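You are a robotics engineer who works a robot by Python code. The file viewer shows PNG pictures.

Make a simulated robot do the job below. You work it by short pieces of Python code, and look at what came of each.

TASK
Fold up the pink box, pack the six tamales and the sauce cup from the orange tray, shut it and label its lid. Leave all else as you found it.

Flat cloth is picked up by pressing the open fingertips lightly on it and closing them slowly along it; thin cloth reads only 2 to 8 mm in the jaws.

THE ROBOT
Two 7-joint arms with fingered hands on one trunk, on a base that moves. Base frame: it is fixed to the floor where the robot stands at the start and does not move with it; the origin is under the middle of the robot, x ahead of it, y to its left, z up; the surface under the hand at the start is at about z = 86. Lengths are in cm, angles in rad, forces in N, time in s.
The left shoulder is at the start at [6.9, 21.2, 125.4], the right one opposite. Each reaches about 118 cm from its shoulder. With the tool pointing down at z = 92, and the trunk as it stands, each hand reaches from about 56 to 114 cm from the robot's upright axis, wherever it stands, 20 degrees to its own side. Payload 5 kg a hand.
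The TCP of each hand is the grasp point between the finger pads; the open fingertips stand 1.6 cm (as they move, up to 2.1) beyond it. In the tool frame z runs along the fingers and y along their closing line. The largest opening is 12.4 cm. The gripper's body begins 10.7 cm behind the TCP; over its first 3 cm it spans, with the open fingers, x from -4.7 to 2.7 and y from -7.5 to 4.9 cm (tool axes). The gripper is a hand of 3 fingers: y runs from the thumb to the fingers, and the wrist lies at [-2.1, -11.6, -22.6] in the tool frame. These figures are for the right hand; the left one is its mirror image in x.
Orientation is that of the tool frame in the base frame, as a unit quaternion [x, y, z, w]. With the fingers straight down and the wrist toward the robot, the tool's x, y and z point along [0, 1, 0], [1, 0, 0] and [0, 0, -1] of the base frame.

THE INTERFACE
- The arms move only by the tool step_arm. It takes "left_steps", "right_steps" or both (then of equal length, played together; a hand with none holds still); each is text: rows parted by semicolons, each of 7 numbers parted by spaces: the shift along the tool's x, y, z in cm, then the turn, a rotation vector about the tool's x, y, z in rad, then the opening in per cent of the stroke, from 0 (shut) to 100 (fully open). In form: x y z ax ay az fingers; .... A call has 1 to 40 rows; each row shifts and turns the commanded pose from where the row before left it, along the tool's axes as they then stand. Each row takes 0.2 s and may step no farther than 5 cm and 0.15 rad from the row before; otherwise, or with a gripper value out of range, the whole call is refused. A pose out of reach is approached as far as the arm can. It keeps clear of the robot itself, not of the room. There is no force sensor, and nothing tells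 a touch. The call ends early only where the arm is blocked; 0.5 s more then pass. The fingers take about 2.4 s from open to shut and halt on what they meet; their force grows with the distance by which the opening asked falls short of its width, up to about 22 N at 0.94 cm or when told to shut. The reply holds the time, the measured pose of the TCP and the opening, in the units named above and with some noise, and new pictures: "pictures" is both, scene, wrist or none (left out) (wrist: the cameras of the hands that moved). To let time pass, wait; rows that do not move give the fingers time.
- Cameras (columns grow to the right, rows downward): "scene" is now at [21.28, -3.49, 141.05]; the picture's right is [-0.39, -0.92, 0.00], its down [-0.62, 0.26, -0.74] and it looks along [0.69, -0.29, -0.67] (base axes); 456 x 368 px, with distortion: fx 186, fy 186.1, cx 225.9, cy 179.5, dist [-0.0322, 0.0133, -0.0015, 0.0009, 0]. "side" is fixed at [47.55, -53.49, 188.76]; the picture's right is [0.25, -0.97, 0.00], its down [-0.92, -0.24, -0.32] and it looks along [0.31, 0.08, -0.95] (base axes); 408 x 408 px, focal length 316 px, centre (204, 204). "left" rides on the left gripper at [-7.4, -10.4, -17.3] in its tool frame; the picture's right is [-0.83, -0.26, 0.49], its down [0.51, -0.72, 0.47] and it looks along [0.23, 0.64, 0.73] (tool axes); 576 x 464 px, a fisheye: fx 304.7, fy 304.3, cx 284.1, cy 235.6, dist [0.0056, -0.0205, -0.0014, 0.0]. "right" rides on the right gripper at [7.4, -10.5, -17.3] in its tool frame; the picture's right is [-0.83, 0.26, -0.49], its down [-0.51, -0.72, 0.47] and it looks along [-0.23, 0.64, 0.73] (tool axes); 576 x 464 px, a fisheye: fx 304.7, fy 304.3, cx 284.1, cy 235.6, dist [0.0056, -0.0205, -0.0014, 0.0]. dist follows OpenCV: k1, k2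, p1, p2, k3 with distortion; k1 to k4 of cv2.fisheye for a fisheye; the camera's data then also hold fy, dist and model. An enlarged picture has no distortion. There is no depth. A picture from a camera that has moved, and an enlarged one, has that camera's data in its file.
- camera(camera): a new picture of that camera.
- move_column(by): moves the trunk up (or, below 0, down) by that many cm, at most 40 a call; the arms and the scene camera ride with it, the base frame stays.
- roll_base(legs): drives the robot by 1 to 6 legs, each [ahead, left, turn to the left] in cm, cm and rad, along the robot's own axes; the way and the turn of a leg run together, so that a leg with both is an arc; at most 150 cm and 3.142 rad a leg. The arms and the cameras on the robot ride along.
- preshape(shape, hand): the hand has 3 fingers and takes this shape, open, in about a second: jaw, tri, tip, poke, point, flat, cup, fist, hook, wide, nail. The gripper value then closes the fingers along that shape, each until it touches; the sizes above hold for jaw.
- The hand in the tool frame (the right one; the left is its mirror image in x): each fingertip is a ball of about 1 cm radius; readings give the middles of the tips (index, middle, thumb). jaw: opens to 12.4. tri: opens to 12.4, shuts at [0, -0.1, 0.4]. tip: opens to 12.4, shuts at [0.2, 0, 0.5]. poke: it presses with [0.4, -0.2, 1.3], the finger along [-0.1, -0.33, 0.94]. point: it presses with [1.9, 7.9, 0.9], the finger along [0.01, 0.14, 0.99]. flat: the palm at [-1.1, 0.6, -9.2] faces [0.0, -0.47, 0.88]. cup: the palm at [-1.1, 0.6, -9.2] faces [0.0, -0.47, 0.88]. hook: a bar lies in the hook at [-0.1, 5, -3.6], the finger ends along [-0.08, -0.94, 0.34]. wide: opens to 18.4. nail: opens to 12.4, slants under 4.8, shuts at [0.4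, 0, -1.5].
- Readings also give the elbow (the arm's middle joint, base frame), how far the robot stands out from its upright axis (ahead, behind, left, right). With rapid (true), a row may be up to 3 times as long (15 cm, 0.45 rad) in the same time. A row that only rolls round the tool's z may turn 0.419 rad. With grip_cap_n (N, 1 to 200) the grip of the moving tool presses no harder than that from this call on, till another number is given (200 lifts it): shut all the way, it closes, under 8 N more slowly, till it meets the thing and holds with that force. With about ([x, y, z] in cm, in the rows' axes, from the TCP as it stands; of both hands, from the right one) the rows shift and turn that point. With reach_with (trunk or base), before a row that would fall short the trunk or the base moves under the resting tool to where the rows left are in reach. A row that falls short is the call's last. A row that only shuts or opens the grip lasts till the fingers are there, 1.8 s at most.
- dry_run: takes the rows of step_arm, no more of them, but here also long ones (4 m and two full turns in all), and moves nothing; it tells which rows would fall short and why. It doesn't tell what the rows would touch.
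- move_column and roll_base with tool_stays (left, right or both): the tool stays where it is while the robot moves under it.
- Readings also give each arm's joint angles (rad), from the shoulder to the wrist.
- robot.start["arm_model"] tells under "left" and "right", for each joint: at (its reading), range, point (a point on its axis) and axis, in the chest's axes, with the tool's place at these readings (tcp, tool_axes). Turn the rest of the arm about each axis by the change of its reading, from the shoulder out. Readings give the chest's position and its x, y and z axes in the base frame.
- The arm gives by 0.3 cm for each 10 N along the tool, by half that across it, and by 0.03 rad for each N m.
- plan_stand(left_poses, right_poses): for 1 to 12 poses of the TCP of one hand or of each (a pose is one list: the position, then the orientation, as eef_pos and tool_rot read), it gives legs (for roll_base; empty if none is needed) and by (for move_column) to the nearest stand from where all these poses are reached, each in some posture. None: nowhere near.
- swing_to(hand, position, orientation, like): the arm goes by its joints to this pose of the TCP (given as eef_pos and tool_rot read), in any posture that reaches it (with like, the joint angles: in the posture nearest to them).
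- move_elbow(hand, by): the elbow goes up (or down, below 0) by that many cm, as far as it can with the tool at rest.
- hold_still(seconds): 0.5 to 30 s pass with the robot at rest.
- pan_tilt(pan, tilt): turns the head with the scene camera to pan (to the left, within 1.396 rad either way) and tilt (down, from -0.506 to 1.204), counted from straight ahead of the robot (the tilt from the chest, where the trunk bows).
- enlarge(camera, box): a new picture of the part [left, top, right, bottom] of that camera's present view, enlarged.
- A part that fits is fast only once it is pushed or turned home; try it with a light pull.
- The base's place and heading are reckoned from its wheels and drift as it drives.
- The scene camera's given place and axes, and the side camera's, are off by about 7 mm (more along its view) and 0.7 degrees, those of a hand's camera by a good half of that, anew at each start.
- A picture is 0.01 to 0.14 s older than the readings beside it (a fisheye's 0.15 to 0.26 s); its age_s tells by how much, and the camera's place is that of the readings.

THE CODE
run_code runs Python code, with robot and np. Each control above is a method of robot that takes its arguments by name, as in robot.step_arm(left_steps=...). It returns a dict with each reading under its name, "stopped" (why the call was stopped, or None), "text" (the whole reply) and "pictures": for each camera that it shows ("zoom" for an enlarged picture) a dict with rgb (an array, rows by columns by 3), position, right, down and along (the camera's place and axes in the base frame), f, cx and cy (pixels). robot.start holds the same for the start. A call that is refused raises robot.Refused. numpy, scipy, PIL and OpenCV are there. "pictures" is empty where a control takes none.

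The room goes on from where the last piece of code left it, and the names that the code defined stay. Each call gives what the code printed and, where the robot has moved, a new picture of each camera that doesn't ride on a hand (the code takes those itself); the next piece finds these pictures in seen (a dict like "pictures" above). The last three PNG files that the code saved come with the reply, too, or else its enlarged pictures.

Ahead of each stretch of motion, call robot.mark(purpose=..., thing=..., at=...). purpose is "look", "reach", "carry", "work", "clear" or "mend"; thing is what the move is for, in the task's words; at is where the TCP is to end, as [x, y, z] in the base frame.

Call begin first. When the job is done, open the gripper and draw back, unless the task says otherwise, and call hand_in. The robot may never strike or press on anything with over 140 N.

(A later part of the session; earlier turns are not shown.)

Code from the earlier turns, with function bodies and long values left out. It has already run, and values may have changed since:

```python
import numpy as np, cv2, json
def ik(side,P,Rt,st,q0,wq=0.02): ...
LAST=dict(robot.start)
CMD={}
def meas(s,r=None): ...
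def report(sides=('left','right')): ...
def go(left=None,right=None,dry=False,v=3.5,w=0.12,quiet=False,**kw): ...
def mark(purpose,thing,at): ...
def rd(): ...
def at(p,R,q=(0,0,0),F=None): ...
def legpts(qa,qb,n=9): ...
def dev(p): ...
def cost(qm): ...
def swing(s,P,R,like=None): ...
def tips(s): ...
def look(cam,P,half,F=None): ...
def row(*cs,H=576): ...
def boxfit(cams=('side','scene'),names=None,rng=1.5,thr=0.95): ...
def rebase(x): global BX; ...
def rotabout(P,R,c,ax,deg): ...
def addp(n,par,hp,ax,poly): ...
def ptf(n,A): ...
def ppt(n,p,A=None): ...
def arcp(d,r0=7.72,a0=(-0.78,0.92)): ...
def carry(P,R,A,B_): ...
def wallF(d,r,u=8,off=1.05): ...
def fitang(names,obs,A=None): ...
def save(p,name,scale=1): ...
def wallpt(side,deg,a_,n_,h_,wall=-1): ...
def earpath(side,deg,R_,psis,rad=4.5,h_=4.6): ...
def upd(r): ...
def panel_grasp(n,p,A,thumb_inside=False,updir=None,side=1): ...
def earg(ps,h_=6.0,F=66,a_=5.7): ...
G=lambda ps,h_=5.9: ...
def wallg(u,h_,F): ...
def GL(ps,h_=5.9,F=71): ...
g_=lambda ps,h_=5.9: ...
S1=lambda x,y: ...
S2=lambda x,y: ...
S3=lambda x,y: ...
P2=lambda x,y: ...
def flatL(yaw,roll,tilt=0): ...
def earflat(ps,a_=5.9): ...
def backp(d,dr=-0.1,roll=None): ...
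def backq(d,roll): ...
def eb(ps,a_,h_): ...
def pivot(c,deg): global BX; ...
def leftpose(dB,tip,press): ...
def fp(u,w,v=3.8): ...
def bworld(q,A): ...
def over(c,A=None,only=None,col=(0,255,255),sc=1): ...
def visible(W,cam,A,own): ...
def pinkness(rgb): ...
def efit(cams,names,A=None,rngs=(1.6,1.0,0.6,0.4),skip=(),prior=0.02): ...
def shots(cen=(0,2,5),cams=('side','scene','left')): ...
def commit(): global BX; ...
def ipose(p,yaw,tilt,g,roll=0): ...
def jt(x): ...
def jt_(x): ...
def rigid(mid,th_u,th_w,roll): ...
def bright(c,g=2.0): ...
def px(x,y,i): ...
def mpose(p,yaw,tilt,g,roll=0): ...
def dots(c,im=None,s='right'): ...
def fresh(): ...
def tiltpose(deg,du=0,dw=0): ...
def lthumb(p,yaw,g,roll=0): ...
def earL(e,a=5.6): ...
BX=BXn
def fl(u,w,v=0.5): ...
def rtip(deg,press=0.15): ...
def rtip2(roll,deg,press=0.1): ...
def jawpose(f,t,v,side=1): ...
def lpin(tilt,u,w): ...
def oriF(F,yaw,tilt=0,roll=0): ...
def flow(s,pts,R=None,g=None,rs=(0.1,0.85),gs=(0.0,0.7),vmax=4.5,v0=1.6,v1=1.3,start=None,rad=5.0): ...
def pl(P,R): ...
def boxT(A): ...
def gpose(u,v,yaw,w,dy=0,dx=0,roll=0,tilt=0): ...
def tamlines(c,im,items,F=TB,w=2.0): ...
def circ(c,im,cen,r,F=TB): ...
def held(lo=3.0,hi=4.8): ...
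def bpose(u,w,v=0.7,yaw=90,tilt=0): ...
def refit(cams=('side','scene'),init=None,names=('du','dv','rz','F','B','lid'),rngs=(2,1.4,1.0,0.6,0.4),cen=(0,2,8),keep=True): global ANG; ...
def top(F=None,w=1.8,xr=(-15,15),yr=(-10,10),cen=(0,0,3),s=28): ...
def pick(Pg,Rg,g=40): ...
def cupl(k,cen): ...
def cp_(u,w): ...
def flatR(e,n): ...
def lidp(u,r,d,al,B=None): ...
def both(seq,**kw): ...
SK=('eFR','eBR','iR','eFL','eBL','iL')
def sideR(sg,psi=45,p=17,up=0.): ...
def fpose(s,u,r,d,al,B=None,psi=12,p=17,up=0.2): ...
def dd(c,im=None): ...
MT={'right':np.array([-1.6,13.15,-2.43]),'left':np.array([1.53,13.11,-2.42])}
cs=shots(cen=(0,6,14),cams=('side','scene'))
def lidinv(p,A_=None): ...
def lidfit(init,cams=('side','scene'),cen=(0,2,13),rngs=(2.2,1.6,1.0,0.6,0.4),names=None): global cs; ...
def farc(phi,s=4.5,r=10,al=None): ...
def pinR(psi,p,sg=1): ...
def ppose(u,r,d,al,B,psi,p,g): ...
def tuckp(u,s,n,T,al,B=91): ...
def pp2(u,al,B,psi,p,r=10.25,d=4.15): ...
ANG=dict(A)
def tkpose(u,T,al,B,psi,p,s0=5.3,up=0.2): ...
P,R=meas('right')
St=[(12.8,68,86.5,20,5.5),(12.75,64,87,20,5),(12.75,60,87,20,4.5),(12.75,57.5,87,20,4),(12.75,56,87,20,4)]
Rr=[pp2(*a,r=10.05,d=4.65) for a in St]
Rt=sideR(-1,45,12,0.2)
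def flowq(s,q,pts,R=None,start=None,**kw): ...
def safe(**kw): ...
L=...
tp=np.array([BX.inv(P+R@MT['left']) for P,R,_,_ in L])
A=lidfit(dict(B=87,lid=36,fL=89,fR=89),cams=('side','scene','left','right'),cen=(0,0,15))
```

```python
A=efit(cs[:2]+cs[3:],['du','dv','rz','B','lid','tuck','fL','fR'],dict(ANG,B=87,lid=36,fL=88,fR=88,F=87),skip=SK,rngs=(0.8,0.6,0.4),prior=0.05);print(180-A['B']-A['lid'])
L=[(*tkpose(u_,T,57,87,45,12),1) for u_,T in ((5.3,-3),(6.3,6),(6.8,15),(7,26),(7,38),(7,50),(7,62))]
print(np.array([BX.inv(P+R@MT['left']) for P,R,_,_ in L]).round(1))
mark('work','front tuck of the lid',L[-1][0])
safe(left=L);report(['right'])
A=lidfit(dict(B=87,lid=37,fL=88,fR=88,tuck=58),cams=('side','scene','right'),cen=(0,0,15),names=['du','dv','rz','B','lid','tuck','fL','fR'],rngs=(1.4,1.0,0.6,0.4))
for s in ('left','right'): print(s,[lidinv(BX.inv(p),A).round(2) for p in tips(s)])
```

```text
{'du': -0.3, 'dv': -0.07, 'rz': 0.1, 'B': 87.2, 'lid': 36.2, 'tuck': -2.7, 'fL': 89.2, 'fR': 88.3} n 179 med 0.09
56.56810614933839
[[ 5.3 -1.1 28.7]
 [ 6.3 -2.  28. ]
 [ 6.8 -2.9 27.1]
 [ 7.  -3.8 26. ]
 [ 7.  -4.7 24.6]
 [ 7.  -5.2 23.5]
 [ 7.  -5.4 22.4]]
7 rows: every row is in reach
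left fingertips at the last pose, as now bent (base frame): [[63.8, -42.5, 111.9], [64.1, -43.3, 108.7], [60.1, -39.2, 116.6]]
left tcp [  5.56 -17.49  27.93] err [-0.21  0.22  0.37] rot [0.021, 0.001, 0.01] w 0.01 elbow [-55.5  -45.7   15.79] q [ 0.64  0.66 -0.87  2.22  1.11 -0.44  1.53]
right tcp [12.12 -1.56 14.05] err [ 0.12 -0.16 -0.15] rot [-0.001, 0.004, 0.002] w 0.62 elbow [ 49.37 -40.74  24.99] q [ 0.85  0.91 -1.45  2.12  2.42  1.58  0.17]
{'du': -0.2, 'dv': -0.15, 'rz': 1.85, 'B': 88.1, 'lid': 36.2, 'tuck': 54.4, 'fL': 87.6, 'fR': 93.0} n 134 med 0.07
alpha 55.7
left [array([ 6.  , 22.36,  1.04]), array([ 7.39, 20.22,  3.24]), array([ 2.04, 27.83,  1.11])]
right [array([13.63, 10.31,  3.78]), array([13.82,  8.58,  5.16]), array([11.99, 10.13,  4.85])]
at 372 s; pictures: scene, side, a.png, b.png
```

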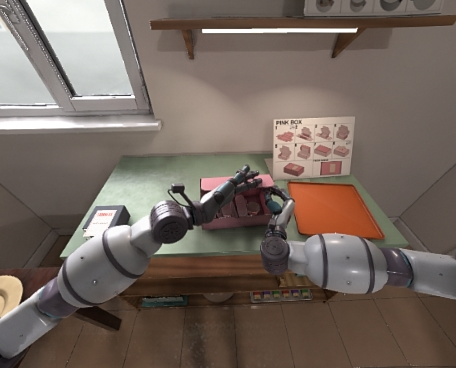

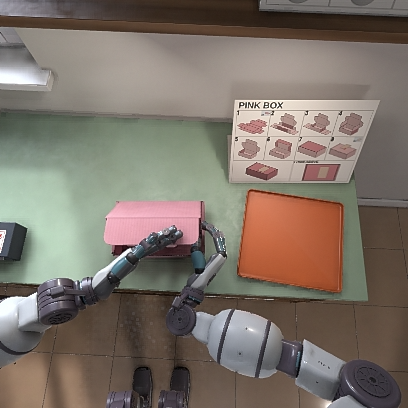

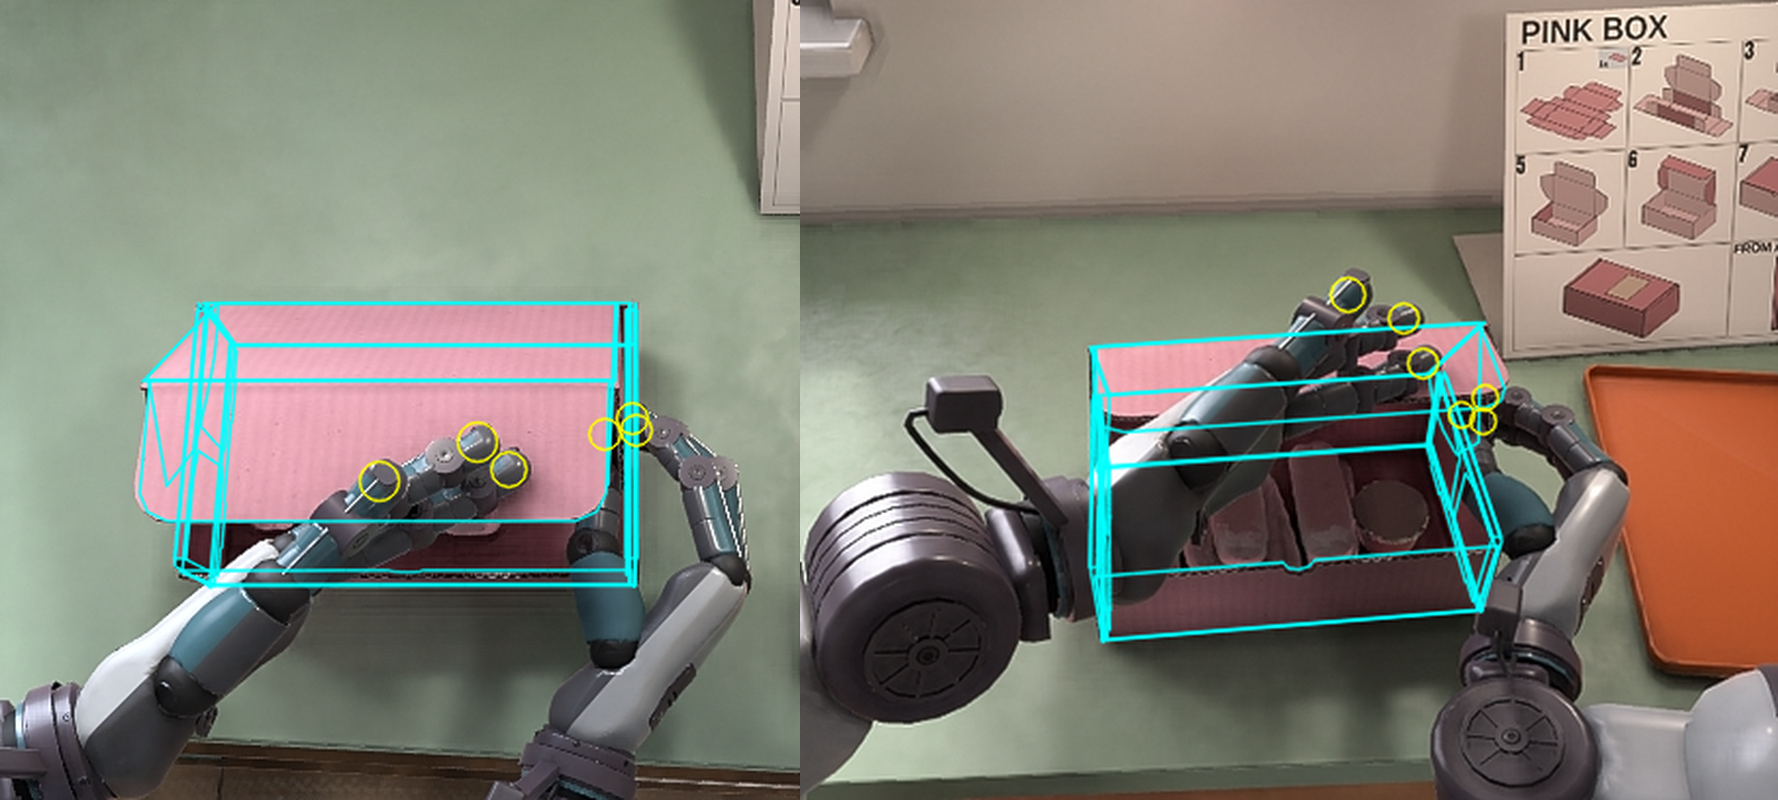

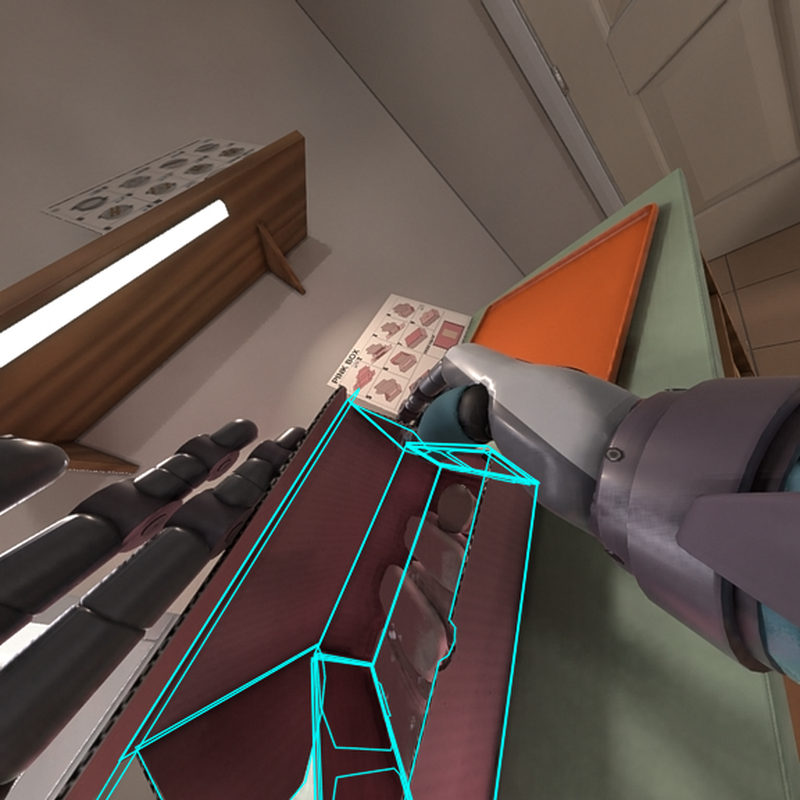

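```python
L=[(*tkpose(7,T,56,87.5,45,12,s0=5.6),1) for T in (73,84,93,98)]
mark('work','front tuck of the lid',L[-1][0])
safe(left=L);report(['right'])
A=lidfit(dict(B=87,lid=37,fL=88,fR=88,tuck=88,du=-0.2,rz=1.5),cams=('side','scene','left','right'),cen=(0,0,15),names=['du','dv','rz','B','lid','tuck','fL','fR'],rngs=(1.4,1.0,0.6,0.4))
for s in ('left','right'): print(s,[lidinv(BX.inv(p),A).round(2) for p in tips(s)])
```

```text
4 rows: every row is in reach
left fingertips at the last pose, as now bent (base frame): [[63.9, -42.5, 108.2], [63.7, -44.0, 105.2], [60.3, -39.2, 112.7]]
left tcp [  5.86 -17.56  24.23] err [ 0.09 -0.    0.39] rot [0.021, -0.007, -0.001] w 0.01 elbow [-56.24 -45.57  16.34] q [ 0.65  0.68 -0.95  2.16  1.2  -0.34  1.41]
right tcp [12.   -1.51 14.02] err [ 0.01 -0.11 -0.18] rot [-0.001, 0.006, 0.004] w 0.64 elbow [ 49.37 -40.74  24.99] q [ 0.86  0.91 -1.45  2.12  2.42  1.58  0.17]
{'du': -0.33, 'dv': -0.47, 'rz': 3.35, 'B': 89.3, 'lid': 35.2, 'tuck': 95.9, 'fL': 88.4, 'fR': 101.5} n 164 med 0.07
alpha 55.5
left [array([ 6.58, 19.08,  2.69]), array([ 7.29, 16.43,  4.58]), array([ 2.55, 24.41,  2.62])]
right [array([13.65, 10.  ,  3.32]), array([13.83,  8.26,  4.7 ]), array([11.97,  9.83,  4.44])]
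at 373 s; pictures: scene, side, a.png, b.png
```

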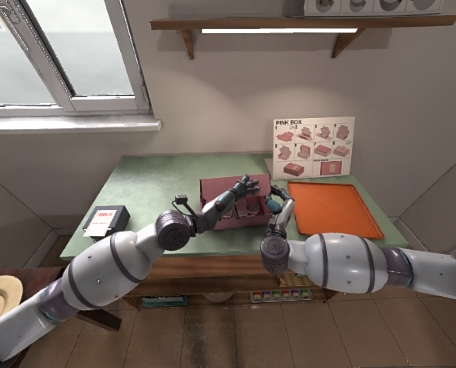

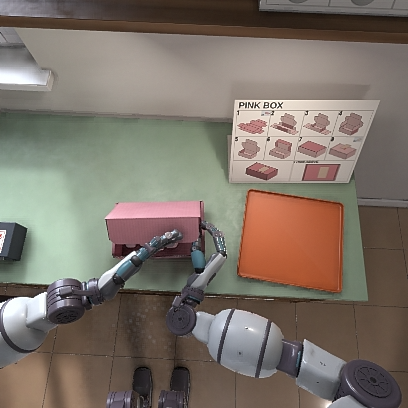

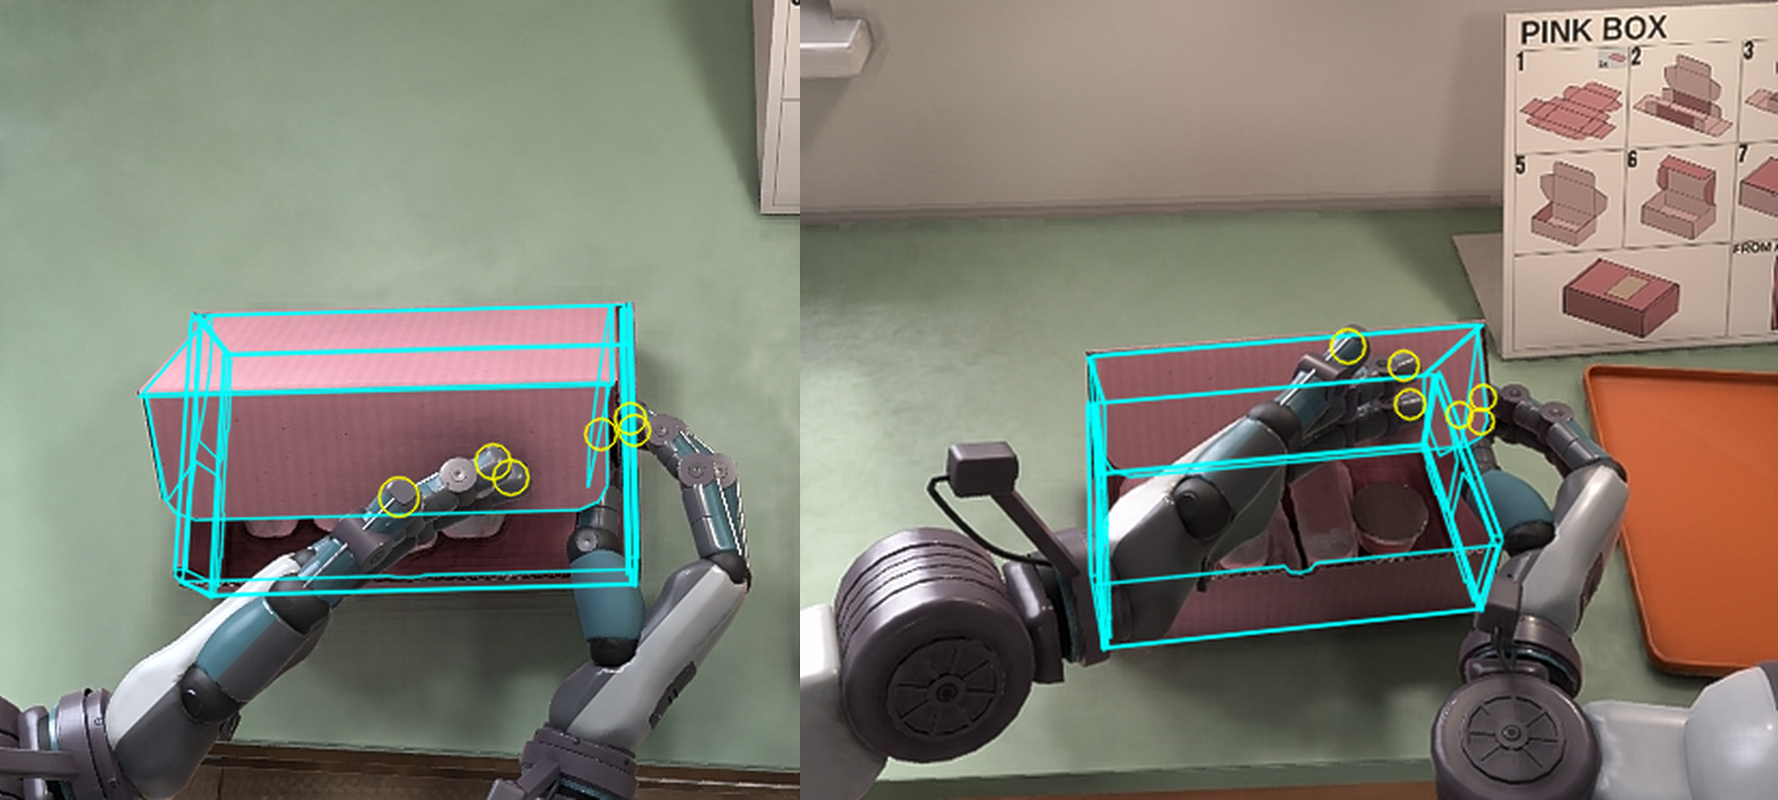

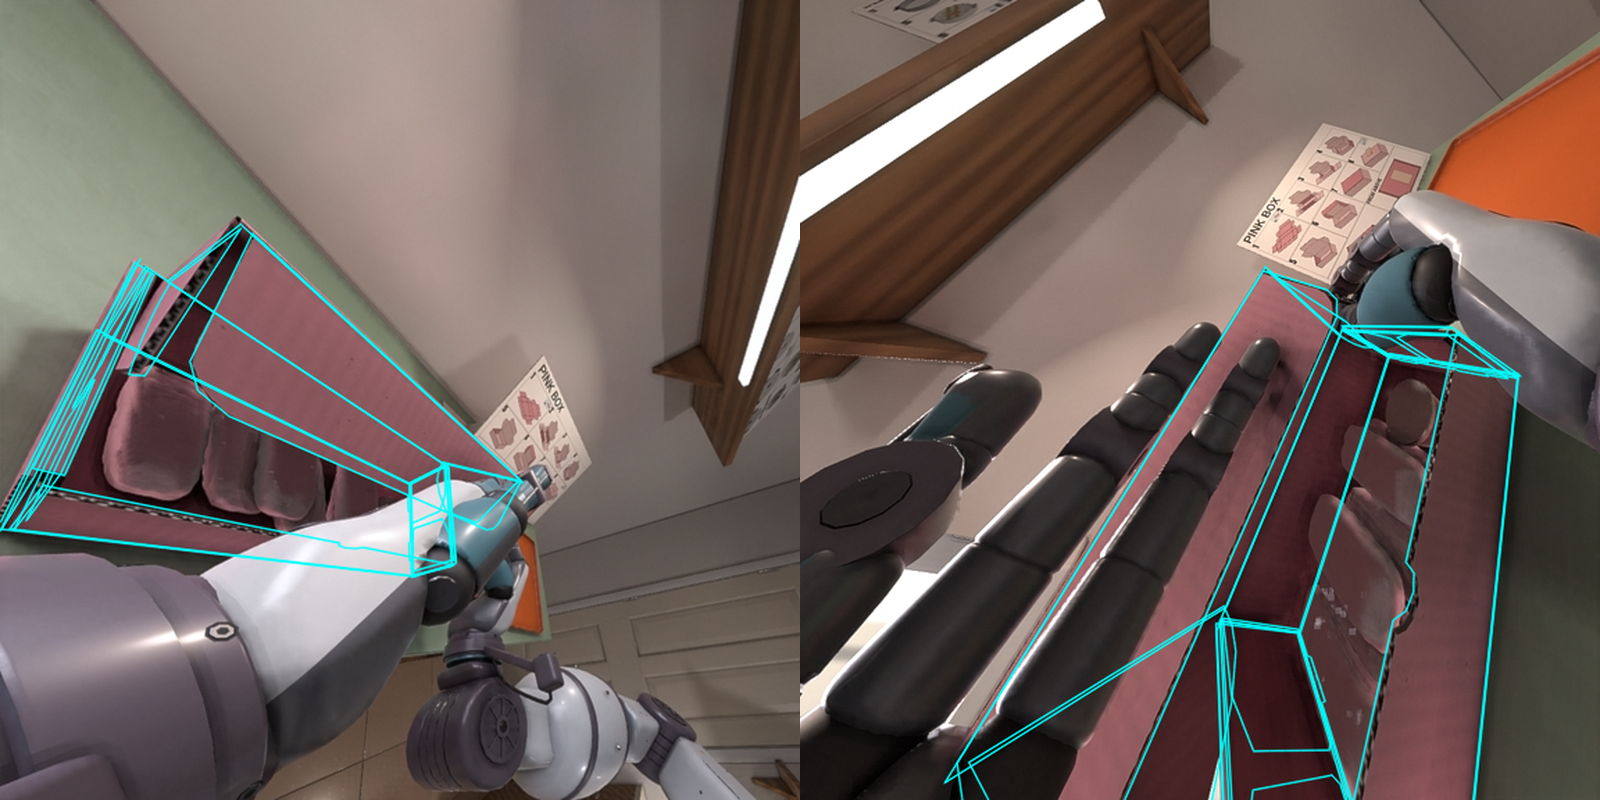

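```python
A=efit(cs,['du','dv','rz','B','lid','tuck'],dict(A,fR=88,fL=88),skip=SK,rngs=(0.6,0.4),prior=0.05)
ANG=dict(A);commit();al0=180-ANG['B']-ANG['lid']
THq=lambda g:np.array([0,-(1.1+0.061*g),0.3]);MDq=lambda g:np.array([-1.6,1+0.062*g,0.5])
P0,R0,_=CMD['right'];print('thumb',BX.inv(P0+R0@THq(15)),'z',BX.R.T@R0[:,2])
Re=pinR(98,24);mid_end=lidp(10,8.3,-1.9,al0);Pe=at(mid_end,Re,MDq(100));print('mid',mid_end,'thumb end',BX.inv(Pe+Re@THq(100)),'tuck tip',tuckp(12,7.7,0,ANG['tuck'],al0,ANG['B']))
te=BX.inv(Pe+Re@THq(100));t0=BX.inv(P0+R0@THq(15))
path=flow('right',[BX.p(x) for x in [t0+[0.8,-6.3,0],(18.5,-10.5,15),(20,te[1]+0.5,te[2]+0.5),te]],Re,g=100,start=(P0+R0@THq(15),R0,15),rs=(0.12,0.8),gs=(0.2,0.7),vmax=3,v0=1.2,v1=0.9,rad=3)
Rr=[(P-R@THq(g),R,g,1) for P,R,g,_ in path]
for P,R,g,_ in Rr: print(BX.inv(P+R@THq(g)).round(1),BX.inv(P+R@MDq(g)).round(1),lidinv(BX.inv(P+R@MDq(g))).round(1),round(g))
go(right=Rr,dry=True)
q=np.array(LAST['right_joint angles'])
for P,R,g,_ in Rr: q,e=ik('right',P,R,LAST,q)
print(q.round(2),e)
```

```text
{'du': -0.31, 'dv': -0.47, 'rz': 3.5, 'B': 89.7, 'lid': 34.7, 'tuck': 96.3} n 177 med 0.07
thumb [10.21 -1.96 14.18] z [-0.28  0.96 -0.07]
mid [10.    5.13 16.3 ] thumb end [11.54 -9.19 17.85] tuck tip [12.   -6.57 16.49]
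[10.4 -3.2 14.2] [14.1 -2.  12.6] [14.1  9.2  6.1] 15
[10.5 -4.4 14.2] [14.3 -3.2 12.6] [14.3  9.9  7.1] 15
[10.7 -5.6 14.2] [14.4 -4.2 12.6] [14.4 10.5  7.9] 15
[10.9 -6.8 14.2] [14.6 -5.2 12.7] [14.6 11.1  8.7] 15
[11.5 -7.8 14.2] [16.  -5.4 12.8] [16.  11.3  8.8] 24
[12.5 -8.5 14.3] [17.5 -5.1 13. ] [17.5 11.3  8.4] 32
[13.6 -9.  14.5] [19.  -4.3 13.2] [19.  11.1  7.7] 41
[14.7 -9.4 14.6] [20.3 -3.3 13.5] [20.3 10.7  6.6] 49
[15.9 -9.7 14.7] [21.2 -2.1 13.7] [21.2 10.3  5.5] 58
[ 17. -10.  15.] [21.9 -0.8 14. ] [21.9  9.8  4.3] 66
[ 18.1 -10.   15.5] [22.1  0.6 14.5] [22.1  9.4  2.9] 75
[19.  -9.8 16.2] [22.   2.3 15.3] [22.   9.1  1.1] 83
[19.4 -9.3 17.3] [21.1  4.1 16.2] [21.1  8.8 -0.9] 92
[18.7 -8.9 18.1] [19.2  5.5 16.8] [19.2  8.5 -2.5] 100
[17.5 -8.8 18.2] [16.8  5.6 16.8] [16.8  8.5 -2.5] 100
[16.3 -8.9 18.1] [14.8  5.4 16.6] [14.8  8.4 -2.3] 100
[15.1 -9.  18.1] [13.6  5.3 16.5] [13.6  8.4 -2.2] 100
[13.9 -9.1 18. ] [12.3  5.3 16.4] [12.3  8.3 -2.1] 100
[12.7 -9.1 17.9] [11.1  5.2 16.4] [11.1  8.3 -2. ] 100
[11.5 -9.2 17.8] [10.   5.1 16.3] [10.   8.3 -1.9] 100
20 rows: every row is in reach
right fingertips at the last pose, as now bent (base frame): [[69.5, -44.7, 104.6], [70.0, -45.6, 102.5], [67.9, -45.9, 103.9]]
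[ 1.62  1.19 -1.95  1.82  0.15  0.36  2.39] 0.003772259569833174
at 373 s; pictures: scene, side
```

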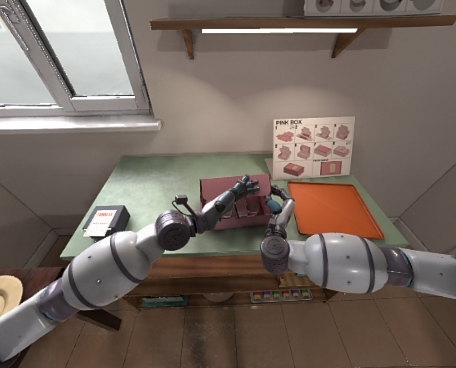

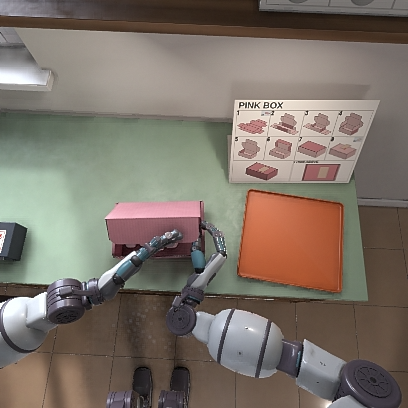

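```python
mark('reach','lid of the pink box',Rr[-1][0])
go(right=[(None,None,17,1)]+Rr[:14]);report(['left'])
A=lidfit(dict(),cams=('side','scene','left','right'),cen=(0,0,15),names=['du','dv','rz','B','lid','tuck'],rngs=(1.8,1.2,0.6,0.4))
for s in ('left','right'): print(s,[lidinv(BX.inv(p),A).round(2) for p in tips(s)])
```

```text
right tcp [18.8  -1.59 18.34] err [-0.2   0.1   0.01] rot [-0.005, 0.005, 0.005] w 8.45 elbow [ 56.63 -48.05  46.42] q [ 1.59  1.3  -1.93  1.79  0.3   0.39  2.27]
left tcp [  5.14 -17.41  24.08] err [0.11 0.02 0.24] rot [0.009, -0.005, -0.005] w 0.01 elbow [-58.58 -41.6   16.34] q [ 0.65  0.68 -0.95  2.16  1.2  -0.35  1.42]
{'du': -0.14, 'dv': 0.05, 'rz': 0.21, 'B': 89.9, 'lid': 33.7, 'tuck': 97.0} n 196 med 0.08
alpha 56.4
left [array([ 6.47, 18.99,  3.46]), array([ 7.4 , 16.33,  5.33]), array([ 2.27, 24.18,  3.18])]
right [array([18.11, 11.37, -2.16]), array([19.02,  9.54, -0.93]), array([18.76, 16.58,  7.42])]
at 378 s; pictures: scene, side, a.png, b.png
```

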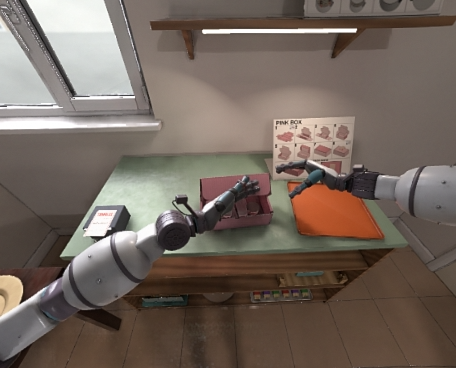

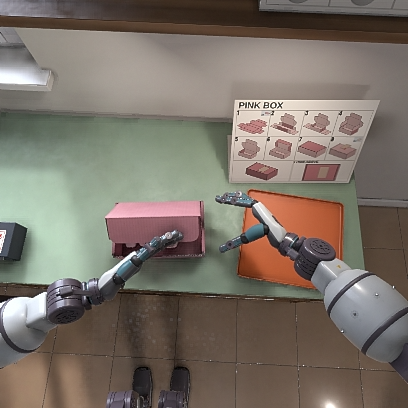

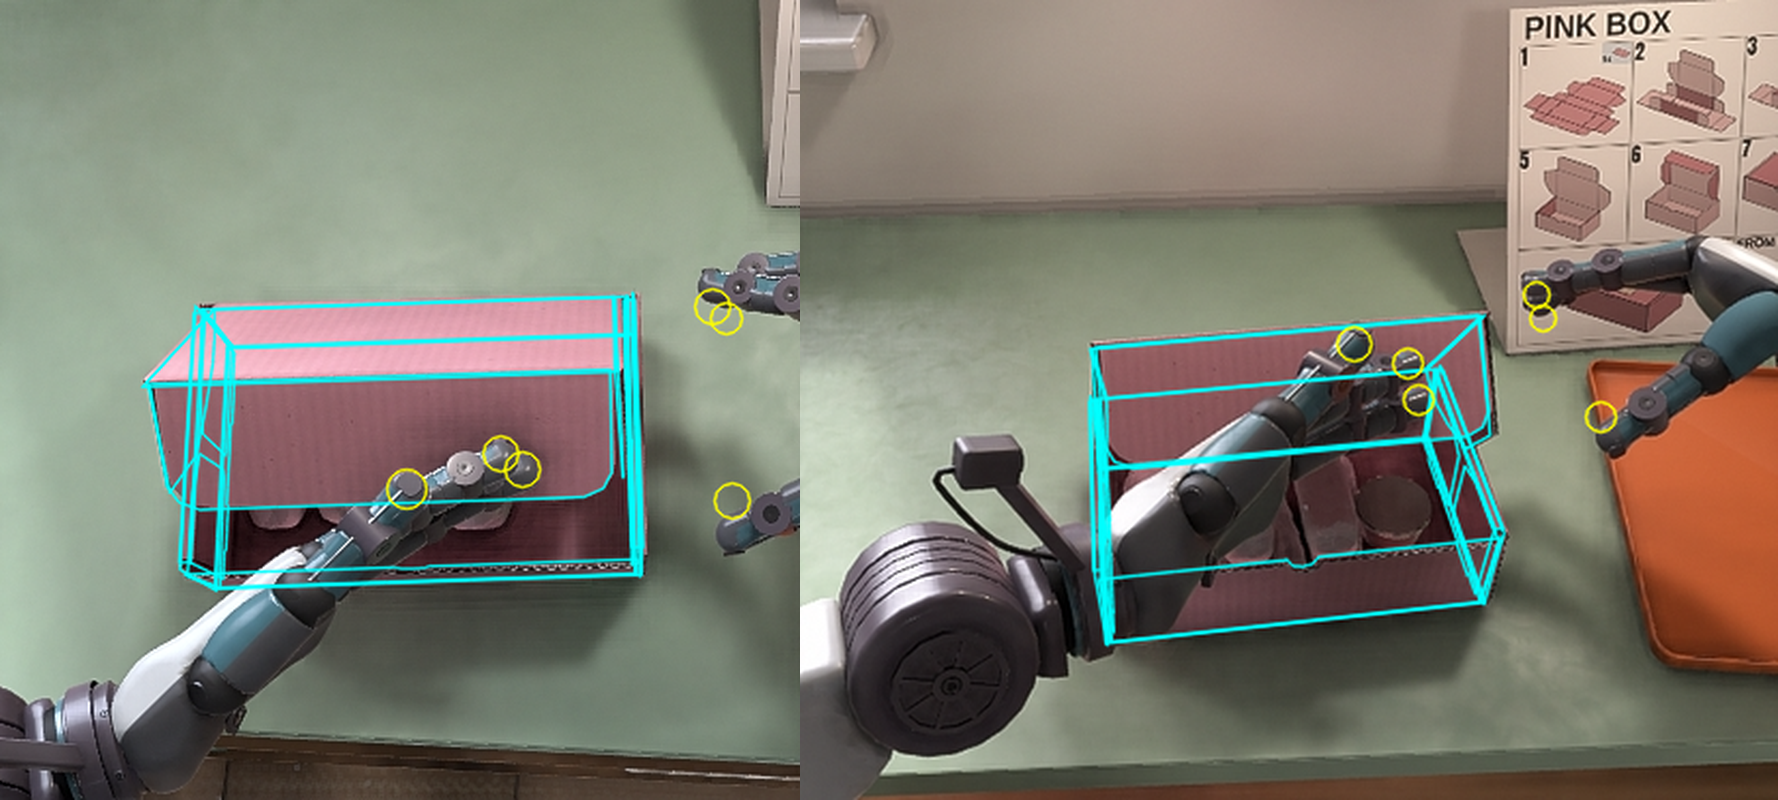

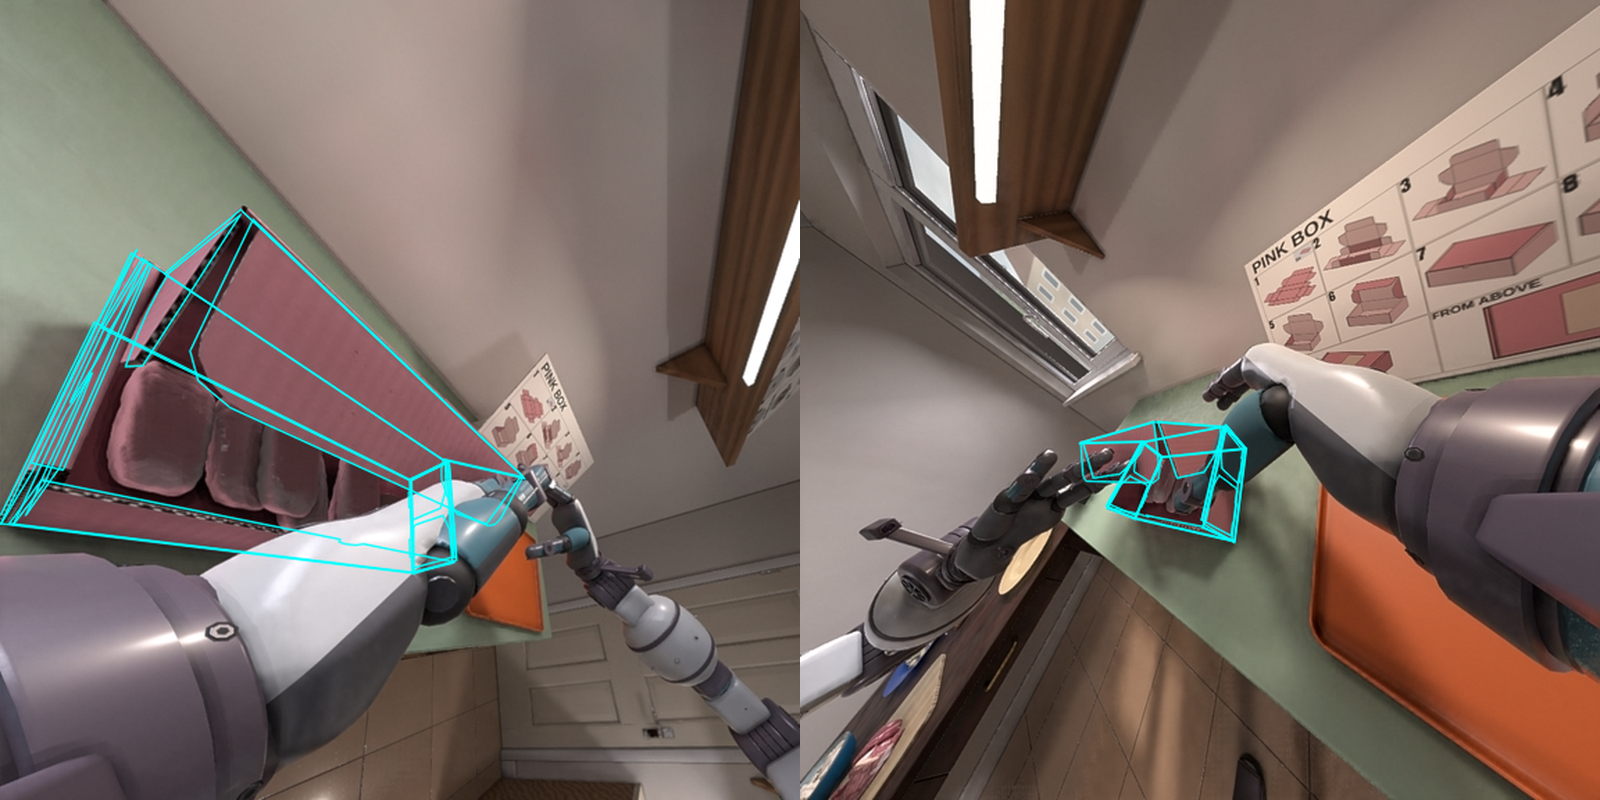

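```python
ANG=dict(A);commit()
Re=pinR(96,24)
def rp(u,r,d,al,B=89.5,R=None): R=Re if R is None else R;return at(lidp(u,r,d,al,B),R,MDq(100)),R,100,1
Rr=[rp(16.5,8.4,-2.5,56.4),rp(13.5,8.4,-2.3,56.4),rp(11,8.4,-1.9,56.4),rp(9.5,8.4,-1.3,56.4)]
St=[(54,99),(50,101),(46,103),(42,104),(38,105),(34,106)]
Rr+=[rp(9,8.4,-0.95,a) for a,T in St]
L=[(None,None,None,1)]*0+[(*CMD['left'],1)]*4+[(*tkpose(7.3,T,a,89.5,45,12,s0=5.6),1) for a,T in St]
print(BX.inv(CMD['left'][0]+CMD['left'][1]@MT['left']),np.array([BX.inv(P+R@MT['left']) for P,R,_,_ in L[4:]]).round(1))
mark('work','lid of the pink box',Rr[-1][0])
safe(left=L,right=Rr)
NM=['du','dv','rz','B','lid','tuck']
A=lidfit(dict(lid=55,tuck=104),cams=('side','scene','left','right'),cen=(0,0,12),names=NM,rngs=(1.6,1.0,0.6,0.4))
for s in ('left','right'): print(s,[lidinv(BX.inv(p),A).round(2) for p in tips(s)])
print('tuck tip',tuckp(0,7.7,0,A['tuck'],180-A['B']-A['lid'],A['B']))
```

```text
[ 7.13 -5.3  18.65] [[ 7.3 -5.8 18.1]
 [ 7.3 -6.4 16.9]
 [ 7.3 -6.8 15.7]
 [ 7.3 -7.2 14.6]
 [ 7.3 -7.5 13.5]
 [ 7.3 -7.7 12.3]]
10 rows: every row is in reach
left fingertips at the last pose, as now bent (base frame): [[61.6, -43.3, 101.9], [61.9, -44.2, 98.6], [57.8, -40.3, 106.4]]
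right fingertips at the last pose, as now bent (base frame): [[70.7, -42.2, 102.2], [71.4, -43.0, 99.9], [58.1, -48.2, 101.6]]
left tcp [  6.13 -20.13  17.65] err [ 0.05 -0.11  0.16] rot [-0.003, 0.003, 0.002] w 0.01 elbow [-57.35 -47.14  12.37] q [ 0.48  0.64 -0.94  2.14  0.99 -0.3   1.47]
right tcp [ 9.5  -5.34 15.55] err [-0.06  0.01  0.02] rot [0.002, 0.003, -0.002] w 11.62 elbow [ 55.53 -45.19  44.11] q [ 1.5   1.22 -1.88  1.9   0.26  0.28  2.23]
{'du': 0.04, 'dv': -0.27, 'rz': 0.12, 'B': 87.2, 'lid': 59.7, 'tuck': 102.7} n 162 med 0.1
alpha 33.1
left [array([ 6.43, 17.53,  2.69]), array([ 7.33, 15.81,  5.45]), array([ 2.45, 22.41,  0.45])]
right [array([ 8.14,  9.89, -2.96]), array([ 8.88,  8.66, -1.08]), array([ 9.95, 21.33,  5.49])]
tuck tip [ 0.   -7.39  9.83]
at 386 s; pictures: scene, side, a.png, b.png
```

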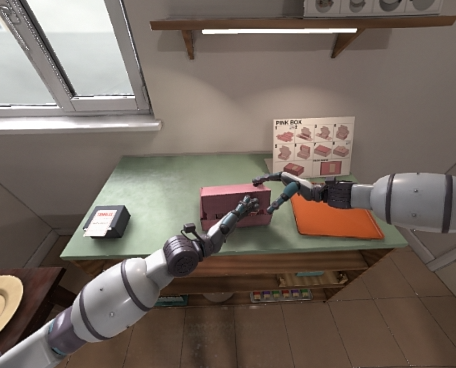

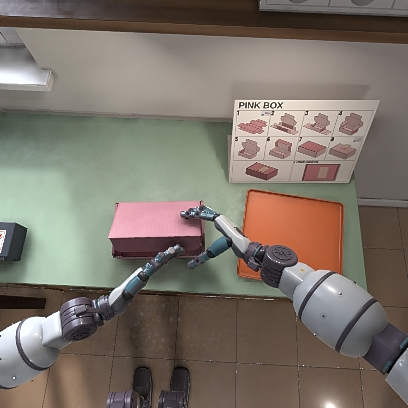

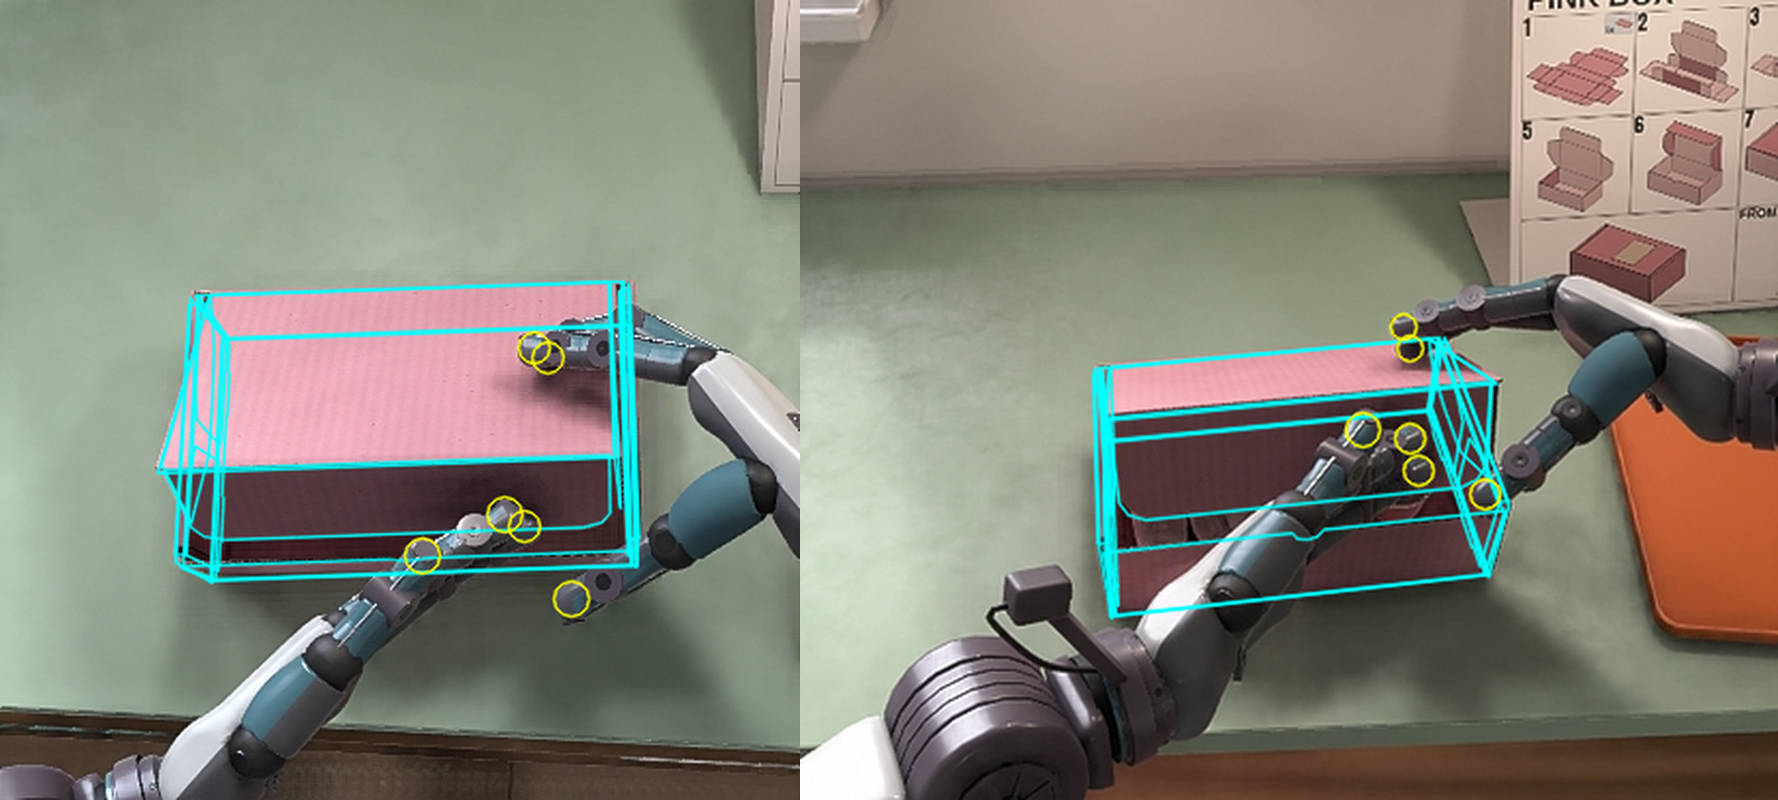

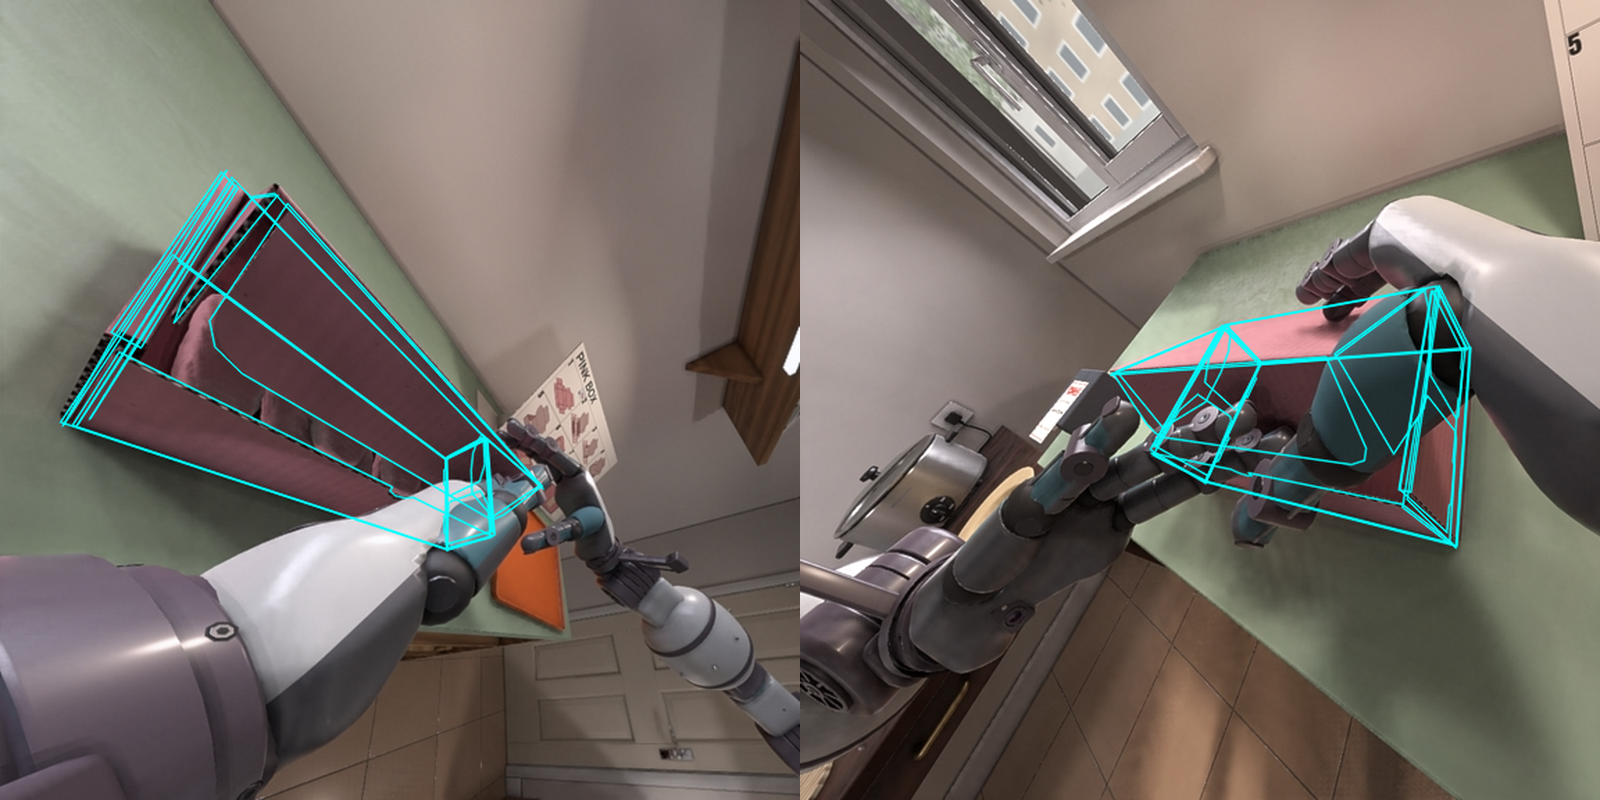

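```python
save(row(bright(look('side',(-8,-7,10),20),1.8),bright(look('scene',(-8,-7,10),22),1.8),bright(look('left',(-8,-6,10),110),1.6),H=620),'c.png')
save(row(bright(look('side',(10,-7,10),20),1.8),bright(look('scene',(10,-7,10),18),1.8),bright(look('right',(10,-6,10),90),1.6),H=620),'d.png')
```

```text
at 386 s; pictures: c.png, d.png
```

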